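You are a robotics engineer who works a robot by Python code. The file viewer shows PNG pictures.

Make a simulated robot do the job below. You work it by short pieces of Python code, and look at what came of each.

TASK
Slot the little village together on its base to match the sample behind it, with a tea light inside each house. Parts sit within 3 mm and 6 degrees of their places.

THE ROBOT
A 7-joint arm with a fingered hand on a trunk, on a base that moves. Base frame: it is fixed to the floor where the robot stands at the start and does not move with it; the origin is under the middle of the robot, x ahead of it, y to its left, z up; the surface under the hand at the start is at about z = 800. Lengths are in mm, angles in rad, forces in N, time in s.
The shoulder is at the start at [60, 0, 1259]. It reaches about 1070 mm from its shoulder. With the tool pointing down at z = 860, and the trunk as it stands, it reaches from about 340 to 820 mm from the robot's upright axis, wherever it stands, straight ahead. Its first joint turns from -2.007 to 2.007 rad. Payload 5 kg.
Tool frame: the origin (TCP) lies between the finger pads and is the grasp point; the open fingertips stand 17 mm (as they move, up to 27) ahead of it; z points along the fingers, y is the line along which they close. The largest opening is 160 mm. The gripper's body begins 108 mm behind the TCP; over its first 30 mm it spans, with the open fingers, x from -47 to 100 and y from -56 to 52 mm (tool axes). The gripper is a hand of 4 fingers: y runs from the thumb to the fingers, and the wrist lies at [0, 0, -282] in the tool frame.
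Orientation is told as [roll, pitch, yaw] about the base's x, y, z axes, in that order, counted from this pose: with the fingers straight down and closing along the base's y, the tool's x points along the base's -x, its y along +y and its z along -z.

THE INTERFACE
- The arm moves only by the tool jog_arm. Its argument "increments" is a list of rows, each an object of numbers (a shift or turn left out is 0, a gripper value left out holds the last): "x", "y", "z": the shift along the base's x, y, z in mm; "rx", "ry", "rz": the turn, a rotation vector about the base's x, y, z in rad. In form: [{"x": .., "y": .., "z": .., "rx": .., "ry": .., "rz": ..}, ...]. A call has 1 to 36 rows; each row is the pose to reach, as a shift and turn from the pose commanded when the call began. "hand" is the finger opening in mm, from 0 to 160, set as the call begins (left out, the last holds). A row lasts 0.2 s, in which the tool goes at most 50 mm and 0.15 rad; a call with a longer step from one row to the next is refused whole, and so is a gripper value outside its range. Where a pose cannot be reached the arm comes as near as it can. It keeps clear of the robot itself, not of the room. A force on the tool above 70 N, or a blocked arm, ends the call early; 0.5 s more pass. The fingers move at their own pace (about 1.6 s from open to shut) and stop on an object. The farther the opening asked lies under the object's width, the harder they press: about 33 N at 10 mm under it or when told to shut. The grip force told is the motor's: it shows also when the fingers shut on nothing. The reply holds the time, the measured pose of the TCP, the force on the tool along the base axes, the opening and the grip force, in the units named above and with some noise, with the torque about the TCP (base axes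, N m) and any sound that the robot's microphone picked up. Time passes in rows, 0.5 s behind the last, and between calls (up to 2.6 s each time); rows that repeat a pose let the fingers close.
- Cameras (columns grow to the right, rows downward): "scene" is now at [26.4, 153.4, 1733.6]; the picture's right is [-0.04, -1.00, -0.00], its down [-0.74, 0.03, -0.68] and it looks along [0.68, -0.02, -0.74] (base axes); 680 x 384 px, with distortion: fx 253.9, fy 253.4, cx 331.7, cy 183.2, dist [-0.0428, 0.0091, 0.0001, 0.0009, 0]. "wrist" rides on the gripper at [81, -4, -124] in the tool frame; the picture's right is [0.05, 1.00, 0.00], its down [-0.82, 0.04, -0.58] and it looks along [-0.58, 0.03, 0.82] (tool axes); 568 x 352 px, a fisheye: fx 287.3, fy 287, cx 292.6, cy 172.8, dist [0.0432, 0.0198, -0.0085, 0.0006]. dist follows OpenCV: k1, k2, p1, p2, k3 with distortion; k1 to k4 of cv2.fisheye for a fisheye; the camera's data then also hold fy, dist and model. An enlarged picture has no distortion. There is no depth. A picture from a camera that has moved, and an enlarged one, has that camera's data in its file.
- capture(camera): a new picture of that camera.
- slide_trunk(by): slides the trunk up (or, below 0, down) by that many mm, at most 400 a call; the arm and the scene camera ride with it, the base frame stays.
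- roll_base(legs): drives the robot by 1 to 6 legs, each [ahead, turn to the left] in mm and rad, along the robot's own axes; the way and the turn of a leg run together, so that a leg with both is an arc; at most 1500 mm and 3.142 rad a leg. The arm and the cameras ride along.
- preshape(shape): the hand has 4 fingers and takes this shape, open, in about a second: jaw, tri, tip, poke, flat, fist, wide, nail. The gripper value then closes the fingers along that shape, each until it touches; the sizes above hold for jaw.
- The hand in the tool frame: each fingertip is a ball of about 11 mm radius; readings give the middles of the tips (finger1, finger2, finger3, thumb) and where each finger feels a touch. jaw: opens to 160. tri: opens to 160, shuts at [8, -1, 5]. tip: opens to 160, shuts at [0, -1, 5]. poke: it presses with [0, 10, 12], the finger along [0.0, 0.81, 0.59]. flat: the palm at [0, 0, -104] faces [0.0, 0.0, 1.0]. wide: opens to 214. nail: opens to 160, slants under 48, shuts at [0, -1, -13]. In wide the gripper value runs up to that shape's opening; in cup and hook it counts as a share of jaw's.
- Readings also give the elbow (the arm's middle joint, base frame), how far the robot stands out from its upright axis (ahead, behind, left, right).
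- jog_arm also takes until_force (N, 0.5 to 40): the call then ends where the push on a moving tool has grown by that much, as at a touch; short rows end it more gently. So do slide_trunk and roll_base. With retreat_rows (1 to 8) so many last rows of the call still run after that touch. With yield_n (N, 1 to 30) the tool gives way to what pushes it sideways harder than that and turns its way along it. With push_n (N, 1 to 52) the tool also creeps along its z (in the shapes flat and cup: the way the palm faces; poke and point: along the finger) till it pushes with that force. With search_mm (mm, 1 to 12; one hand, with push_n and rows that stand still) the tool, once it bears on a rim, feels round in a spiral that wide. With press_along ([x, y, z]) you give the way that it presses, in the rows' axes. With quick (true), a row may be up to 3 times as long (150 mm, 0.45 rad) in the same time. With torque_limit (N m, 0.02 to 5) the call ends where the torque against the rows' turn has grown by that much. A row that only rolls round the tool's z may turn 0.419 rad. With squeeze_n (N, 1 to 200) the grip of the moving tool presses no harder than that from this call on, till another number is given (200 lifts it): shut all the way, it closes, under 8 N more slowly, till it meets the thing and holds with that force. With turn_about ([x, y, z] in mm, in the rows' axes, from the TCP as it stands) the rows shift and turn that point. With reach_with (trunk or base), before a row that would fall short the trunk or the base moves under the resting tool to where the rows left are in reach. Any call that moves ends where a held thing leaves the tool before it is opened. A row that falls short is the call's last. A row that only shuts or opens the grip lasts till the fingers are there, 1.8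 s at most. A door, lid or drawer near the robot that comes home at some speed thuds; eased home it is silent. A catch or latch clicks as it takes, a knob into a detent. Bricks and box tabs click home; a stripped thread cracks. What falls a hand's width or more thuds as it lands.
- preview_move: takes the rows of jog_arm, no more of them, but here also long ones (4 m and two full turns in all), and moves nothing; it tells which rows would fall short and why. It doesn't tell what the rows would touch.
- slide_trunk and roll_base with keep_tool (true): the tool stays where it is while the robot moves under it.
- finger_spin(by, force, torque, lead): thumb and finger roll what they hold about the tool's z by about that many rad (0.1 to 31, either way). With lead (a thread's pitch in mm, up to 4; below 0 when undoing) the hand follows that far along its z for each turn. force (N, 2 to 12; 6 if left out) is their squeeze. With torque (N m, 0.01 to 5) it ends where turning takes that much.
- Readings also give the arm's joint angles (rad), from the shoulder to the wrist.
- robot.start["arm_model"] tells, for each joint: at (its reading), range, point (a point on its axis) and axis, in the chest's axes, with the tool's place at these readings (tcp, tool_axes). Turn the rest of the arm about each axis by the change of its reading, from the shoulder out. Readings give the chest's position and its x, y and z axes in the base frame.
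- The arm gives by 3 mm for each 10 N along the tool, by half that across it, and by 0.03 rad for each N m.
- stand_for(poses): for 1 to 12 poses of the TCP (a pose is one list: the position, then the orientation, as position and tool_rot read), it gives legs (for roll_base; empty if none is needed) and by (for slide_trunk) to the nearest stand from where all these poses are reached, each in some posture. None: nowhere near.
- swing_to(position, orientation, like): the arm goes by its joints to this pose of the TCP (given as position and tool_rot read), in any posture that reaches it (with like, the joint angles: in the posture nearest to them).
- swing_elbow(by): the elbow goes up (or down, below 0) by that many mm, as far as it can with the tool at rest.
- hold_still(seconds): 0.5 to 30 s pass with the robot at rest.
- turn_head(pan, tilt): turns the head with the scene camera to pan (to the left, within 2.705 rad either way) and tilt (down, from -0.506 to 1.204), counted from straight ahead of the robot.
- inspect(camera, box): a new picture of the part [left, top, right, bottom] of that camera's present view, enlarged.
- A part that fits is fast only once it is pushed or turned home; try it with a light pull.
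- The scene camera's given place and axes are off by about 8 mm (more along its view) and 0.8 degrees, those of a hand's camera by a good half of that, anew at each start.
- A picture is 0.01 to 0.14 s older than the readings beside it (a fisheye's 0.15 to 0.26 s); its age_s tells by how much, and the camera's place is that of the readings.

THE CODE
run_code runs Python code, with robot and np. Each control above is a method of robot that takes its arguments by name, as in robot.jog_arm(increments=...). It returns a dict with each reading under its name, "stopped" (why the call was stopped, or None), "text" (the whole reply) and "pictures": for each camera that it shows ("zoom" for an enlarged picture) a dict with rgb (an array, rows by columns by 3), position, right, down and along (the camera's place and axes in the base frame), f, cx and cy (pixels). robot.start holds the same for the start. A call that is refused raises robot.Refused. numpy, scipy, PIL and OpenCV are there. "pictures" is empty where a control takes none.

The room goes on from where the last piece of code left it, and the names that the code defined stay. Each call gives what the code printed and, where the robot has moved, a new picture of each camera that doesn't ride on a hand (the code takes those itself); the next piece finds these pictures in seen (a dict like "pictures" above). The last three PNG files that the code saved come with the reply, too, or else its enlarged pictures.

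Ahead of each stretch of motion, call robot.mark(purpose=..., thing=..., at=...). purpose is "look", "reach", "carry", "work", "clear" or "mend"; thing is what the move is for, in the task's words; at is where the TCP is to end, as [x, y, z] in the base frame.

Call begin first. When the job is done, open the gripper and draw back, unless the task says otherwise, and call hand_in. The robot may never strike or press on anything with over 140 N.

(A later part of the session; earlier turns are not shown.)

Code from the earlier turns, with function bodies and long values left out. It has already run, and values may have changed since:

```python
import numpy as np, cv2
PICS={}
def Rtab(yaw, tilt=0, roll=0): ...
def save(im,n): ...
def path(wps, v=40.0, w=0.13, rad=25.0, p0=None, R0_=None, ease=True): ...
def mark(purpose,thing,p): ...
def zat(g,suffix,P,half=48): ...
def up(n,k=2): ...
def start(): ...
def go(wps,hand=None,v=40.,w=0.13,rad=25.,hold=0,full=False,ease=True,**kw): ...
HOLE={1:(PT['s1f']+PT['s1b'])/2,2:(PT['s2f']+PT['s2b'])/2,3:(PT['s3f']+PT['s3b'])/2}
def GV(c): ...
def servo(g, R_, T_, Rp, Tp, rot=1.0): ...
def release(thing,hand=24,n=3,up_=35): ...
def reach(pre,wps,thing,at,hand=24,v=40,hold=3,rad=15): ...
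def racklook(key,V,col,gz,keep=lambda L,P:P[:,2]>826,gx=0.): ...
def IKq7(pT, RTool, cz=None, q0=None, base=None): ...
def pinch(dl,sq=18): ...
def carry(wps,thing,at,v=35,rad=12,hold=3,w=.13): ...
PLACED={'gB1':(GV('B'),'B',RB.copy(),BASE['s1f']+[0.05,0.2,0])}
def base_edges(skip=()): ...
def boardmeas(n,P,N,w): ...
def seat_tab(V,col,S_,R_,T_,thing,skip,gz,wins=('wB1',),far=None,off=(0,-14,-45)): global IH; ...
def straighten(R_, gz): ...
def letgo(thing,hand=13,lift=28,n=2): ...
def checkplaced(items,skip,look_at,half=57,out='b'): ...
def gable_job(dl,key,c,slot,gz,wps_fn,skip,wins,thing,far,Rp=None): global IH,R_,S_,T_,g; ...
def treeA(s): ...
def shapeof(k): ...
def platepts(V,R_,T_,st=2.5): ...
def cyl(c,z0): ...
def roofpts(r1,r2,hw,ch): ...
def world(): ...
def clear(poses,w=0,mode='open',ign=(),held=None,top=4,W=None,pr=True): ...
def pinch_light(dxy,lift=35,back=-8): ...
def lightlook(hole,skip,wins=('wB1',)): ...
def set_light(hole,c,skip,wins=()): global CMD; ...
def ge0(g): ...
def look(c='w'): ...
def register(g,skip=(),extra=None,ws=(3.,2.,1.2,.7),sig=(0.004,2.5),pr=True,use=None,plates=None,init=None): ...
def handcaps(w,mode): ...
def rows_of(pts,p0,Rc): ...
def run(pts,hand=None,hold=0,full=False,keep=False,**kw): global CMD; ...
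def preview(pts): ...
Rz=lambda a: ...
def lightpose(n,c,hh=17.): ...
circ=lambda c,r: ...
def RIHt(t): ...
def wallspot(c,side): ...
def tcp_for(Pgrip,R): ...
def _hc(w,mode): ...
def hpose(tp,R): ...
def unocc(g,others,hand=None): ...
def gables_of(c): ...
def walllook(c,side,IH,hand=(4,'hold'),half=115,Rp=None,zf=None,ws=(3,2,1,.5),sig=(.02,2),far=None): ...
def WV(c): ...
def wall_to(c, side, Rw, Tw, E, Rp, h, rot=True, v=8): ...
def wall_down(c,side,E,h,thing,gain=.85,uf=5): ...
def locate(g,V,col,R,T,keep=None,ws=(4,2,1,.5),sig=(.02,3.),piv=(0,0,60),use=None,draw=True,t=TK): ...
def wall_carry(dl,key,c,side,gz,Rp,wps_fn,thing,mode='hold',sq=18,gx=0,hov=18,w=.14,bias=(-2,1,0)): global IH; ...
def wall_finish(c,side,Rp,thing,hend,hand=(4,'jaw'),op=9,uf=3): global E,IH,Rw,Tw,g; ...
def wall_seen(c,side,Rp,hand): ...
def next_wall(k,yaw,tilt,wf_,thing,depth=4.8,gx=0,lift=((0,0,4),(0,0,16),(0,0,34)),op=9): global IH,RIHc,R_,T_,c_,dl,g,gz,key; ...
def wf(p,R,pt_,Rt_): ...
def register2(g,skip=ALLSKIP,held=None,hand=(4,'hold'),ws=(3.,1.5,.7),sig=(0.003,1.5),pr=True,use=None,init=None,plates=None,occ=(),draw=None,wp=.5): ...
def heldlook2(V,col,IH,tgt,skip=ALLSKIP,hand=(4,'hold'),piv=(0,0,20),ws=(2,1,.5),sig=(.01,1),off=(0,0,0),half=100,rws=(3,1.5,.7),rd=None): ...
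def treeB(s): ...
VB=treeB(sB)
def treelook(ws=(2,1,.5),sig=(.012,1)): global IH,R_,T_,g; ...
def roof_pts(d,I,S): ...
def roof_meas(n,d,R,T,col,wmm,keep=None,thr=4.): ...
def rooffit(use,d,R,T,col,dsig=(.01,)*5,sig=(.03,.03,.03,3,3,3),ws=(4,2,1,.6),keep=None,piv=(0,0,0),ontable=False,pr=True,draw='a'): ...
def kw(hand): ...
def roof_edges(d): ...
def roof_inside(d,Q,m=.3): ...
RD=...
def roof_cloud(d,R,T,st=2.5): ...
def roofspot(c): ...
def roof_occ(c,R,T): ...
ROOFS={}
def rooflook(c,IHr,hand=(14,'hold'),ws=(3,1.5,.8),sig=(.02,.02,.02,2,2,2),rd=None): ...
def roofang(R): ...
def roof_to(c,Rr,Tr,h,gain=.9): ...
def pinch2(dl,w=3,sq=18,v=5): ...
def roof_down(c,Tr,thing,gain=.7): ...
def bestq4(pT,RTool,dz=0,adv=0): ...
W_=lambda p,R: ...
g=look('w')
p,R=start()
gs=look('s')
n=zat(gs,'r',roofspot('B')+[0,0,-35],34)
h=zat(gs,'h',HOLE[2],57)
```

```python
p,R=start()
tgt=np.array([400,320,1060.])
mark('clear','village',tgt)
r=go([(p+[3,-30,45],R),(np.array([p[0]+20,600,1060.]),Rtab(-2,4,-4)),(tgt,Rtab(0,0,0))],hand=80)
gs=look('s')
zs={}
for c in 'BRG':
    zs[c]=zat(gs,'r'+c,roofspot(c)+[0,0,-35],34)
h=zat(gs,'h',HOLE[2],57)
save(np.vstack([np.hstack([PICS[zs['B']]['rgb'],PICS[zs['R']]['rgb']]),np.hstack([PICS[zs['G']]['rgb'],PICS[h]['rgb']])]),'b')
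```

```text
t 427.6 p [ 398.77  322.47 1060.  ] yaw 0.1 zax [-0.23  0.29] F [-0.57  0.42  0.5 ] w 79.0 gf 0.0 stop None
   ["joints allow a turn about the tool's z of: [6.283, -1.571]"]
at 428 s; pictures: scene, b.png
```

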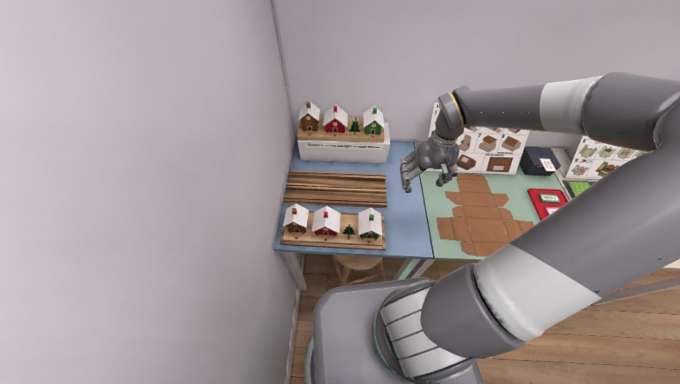

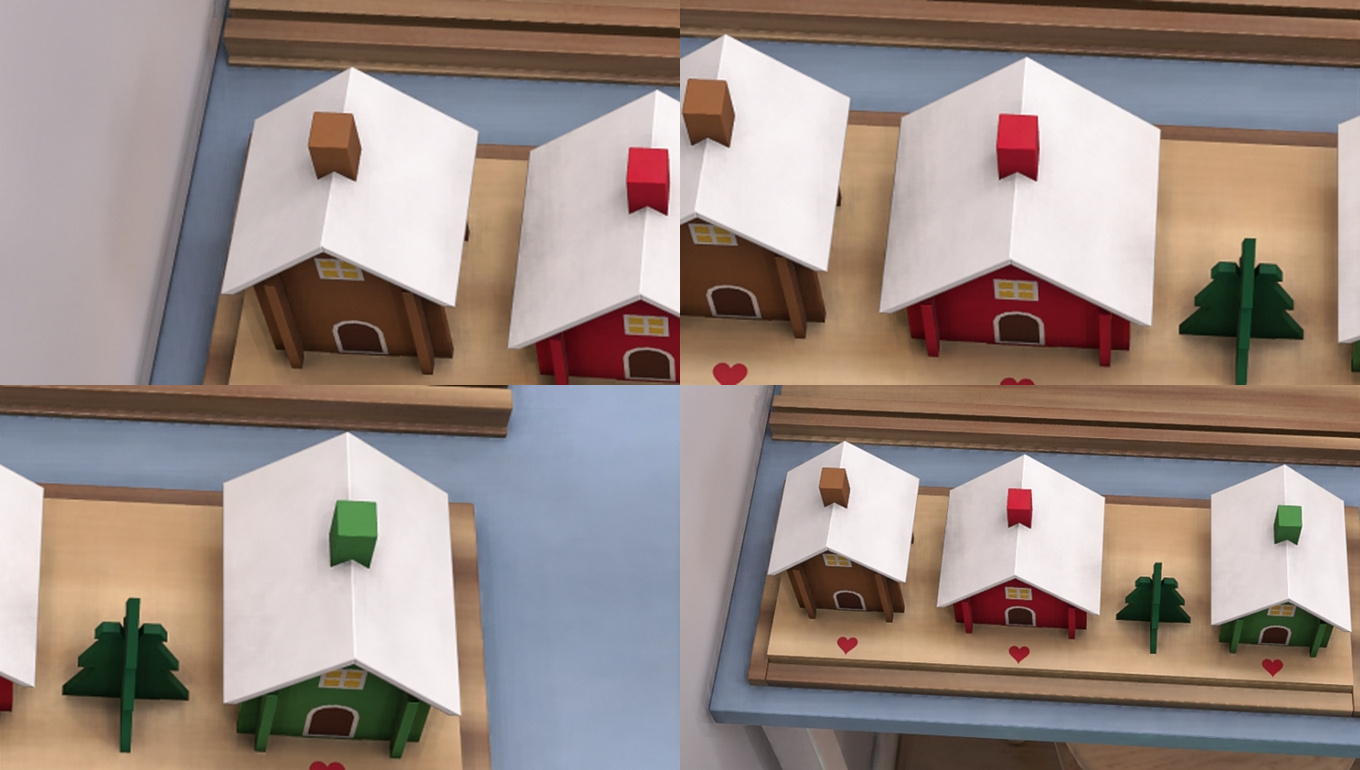

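```python
occ=[roof_occ(k,*v) for k,v in ROOFS.items()]
res=register2(gs,use=[zs['B'],zs['R'],zs['G'],h],occ=occ)
for c in 'BRG':
    out=rooffit([zs[c]],RD[c],*ROOFS[c],c,sig=(.02,.02,.03,3,3,1),draw='r'+c)
    print(c,type(out),len(out))
    Rq=[o for o in out if isinstance(o,np.ndarray) and o.shape==(3,3)][0]
    Tq=[o for o in out if isinstance(o,np.ndarray) and o.shape==(3,)][0]
    print(c,'offset',(Tq-roofspot(c)).round(2),'ang',roofang(Rq))
```

```text
s250 n 265 inl 265 pl 1377 920 hearts 3 rot [ 0.08 -0.11  0.05] tr [-0.85 -1.54 -1.7 ] sd [0.66 0.75 0.2 ]
roof n 358 inl 347 d [72.2  42.21  2.99  6.93 17.7  45.  ] T [341.3  742.28 927.94] rot [ 0.12  0.05 -0.37] sd [0.18 0.07 0.34]
B <class 'tuple'> 3
B offset [-0.36  0.31 -0.78] ang [ 0.12  0.05 -0.37]
roof n 403 inl 401 d [82.1  50.15  3.    6.93 17.7  45.  ] T [342.02 632.58 911.22] rot [-0.   -0.09 -0.12] sd [0.15 0.03 0.28]
R <class 'tuple'> 3
R offset [ 0.58 -0.21 -1.5 ] ang [-0.   -0.09 -0.12]
roof n 384 inl 364 d [90.25 42.23  3.    6.93 17.7  45.  ] T [341.26 471.94 907.13] rot [-0.03  0.15 -0.22] sd [0.16 0.04 0.32]
G <class 'tuple'> 3
G offset [ 0.23 -0.06 -1.58] ang [-0.03  0.15 -0.22]
at 428 s; pictures: rB.png, rR.png, rG.png
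```

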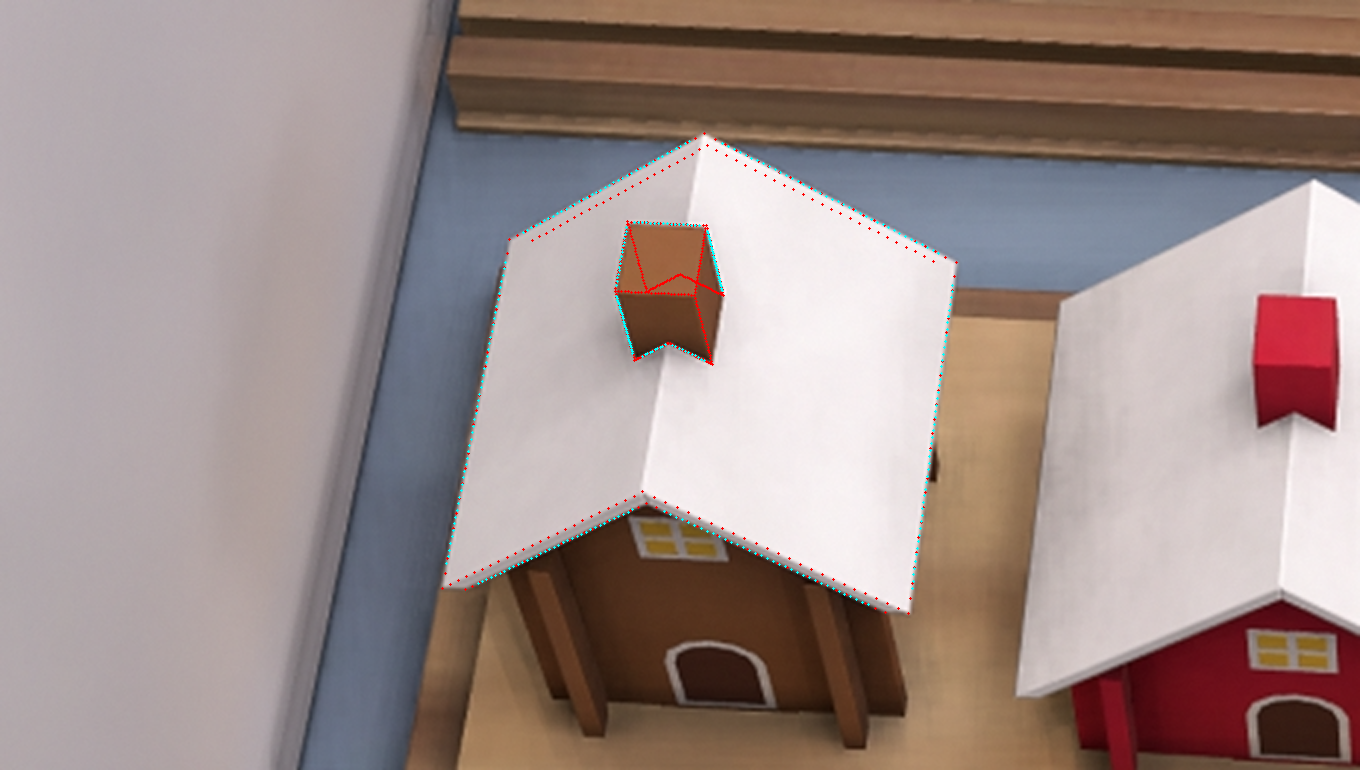

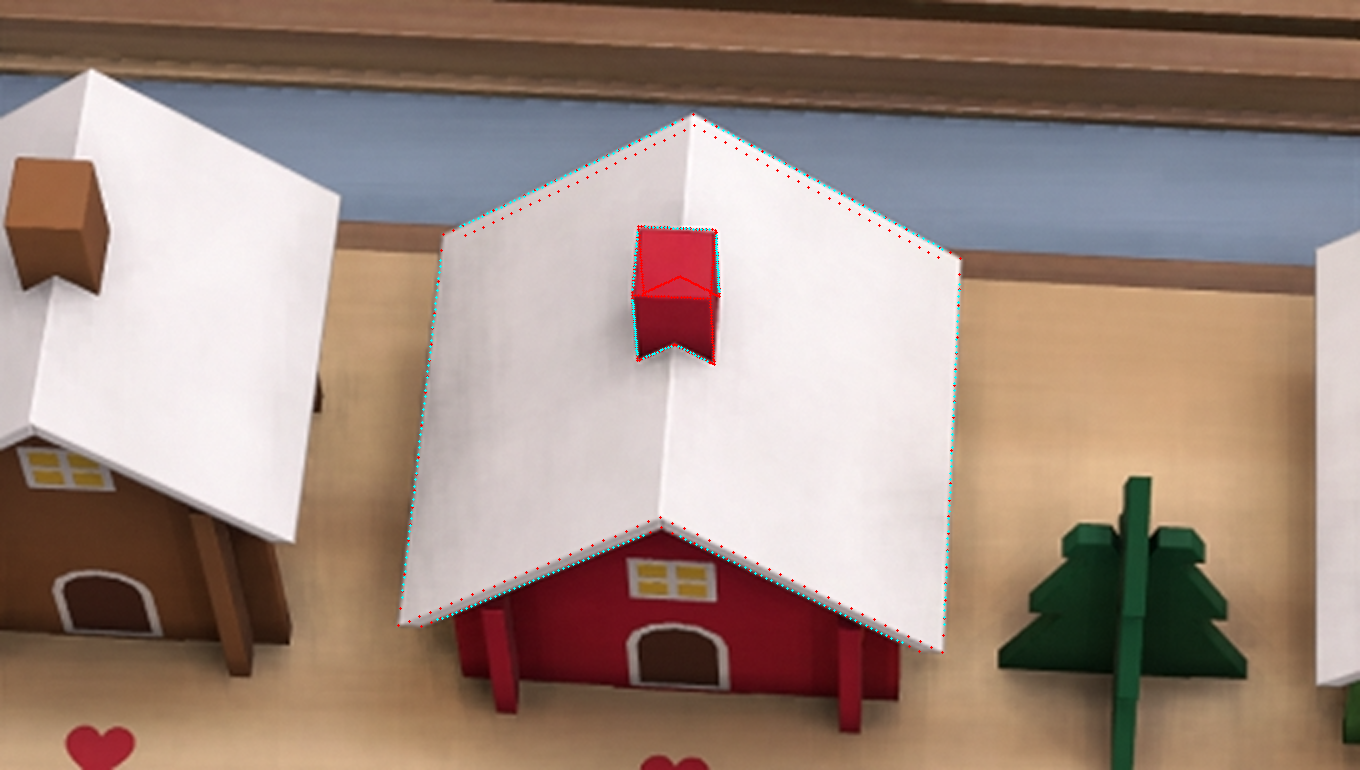

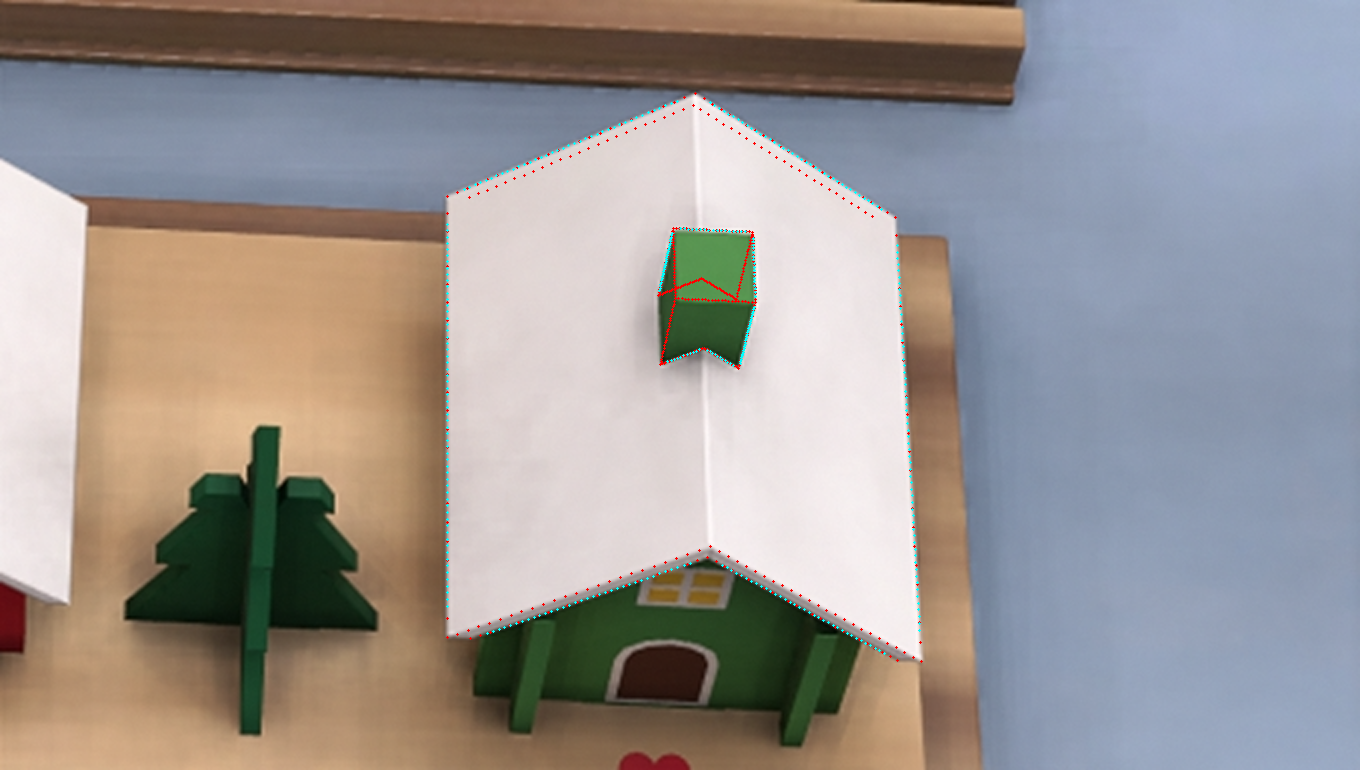

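```python
zt=zat(gs,'t',np.array([319,548.5,850.]),30)
try:
    out=locate(gs,VB,'G',PLACED['tB'][2],PLACED['tB'][3],use=[zt],draw=False)
    print([o.round(2) if isinstance(o,np.ndarray) else o for o in out][:3]); print(PLACED['tB'][3], PLACED['tA'][3])
except Exception as e: print('err',repr(e))
sm=zat(gs,'sm',np.array([750,590,1000.]),57)
vv=zat(gs,'vv',np.array([335,605,860.]),62)
save(np.vstack([cv2.resize(PICS[sm]['rgb'],None,fx=1.6,fy=1.6,interpolation=cv2.INTER_CUBIC),cv2.resize(PICS[vv]['rgb'],None,fx=1.6,fy=1.6,interpolation=cv2.INTER_CUBIC)]),'a')
```

```text
n 176 inl 138 shape [3.97] sd [0.04]
[array([[ 1.  ,  0.01, -0.01],
       [-0.01,  1.  ,  0.  ],
       [ 0.01, -0.  ,  1.  ]]), array([319.11, 547.42, 821.01])]
[318.93 548.01 820.48] [318.93 548.01 820.48]
at 428 s; pictures: a.png
```

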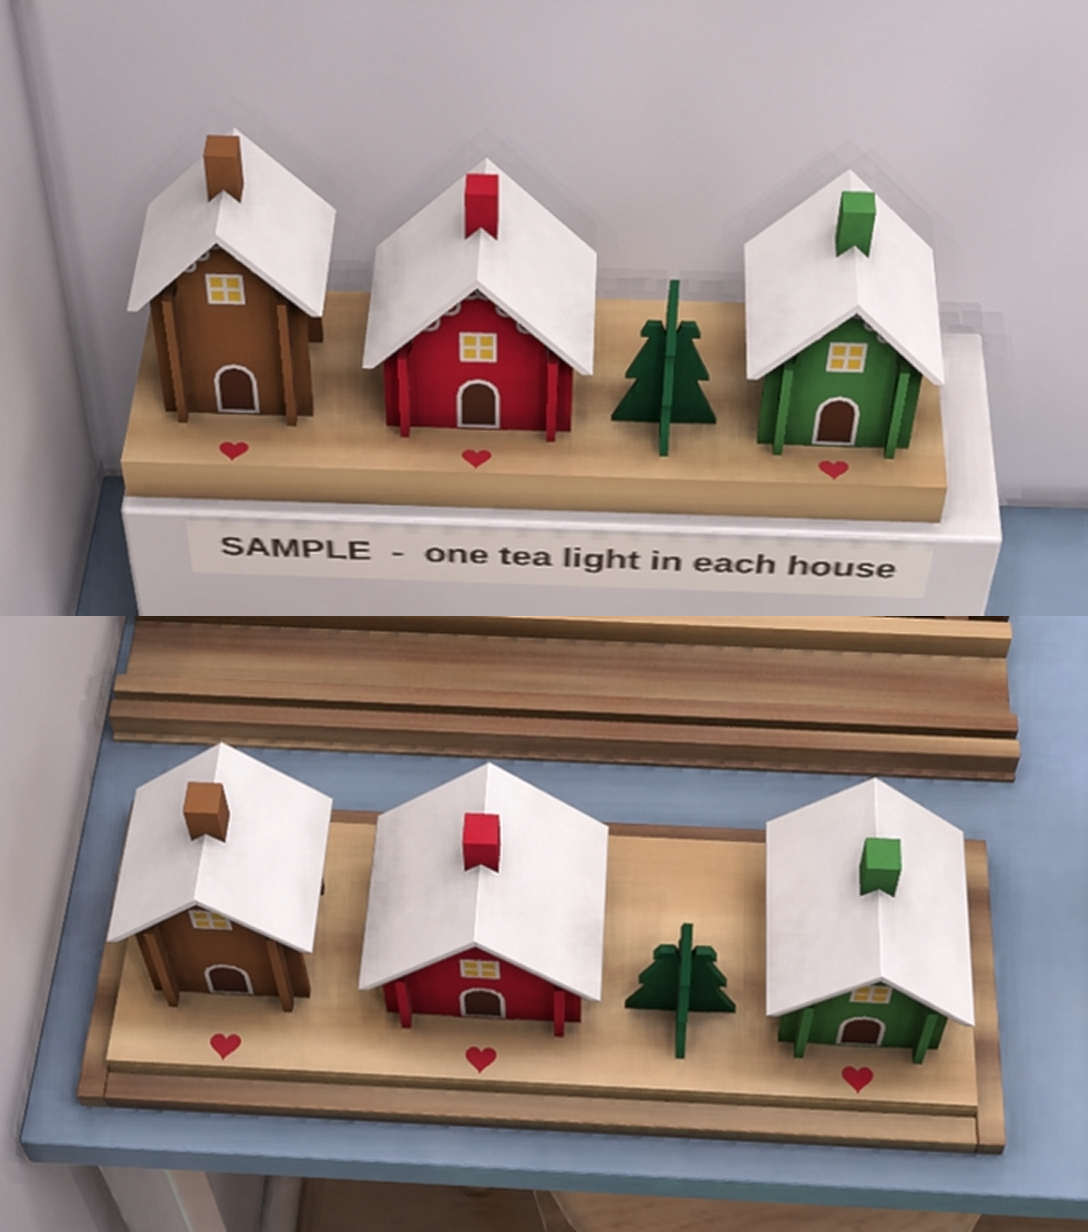

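Request:
hand_in()

```text
Handed in.
```

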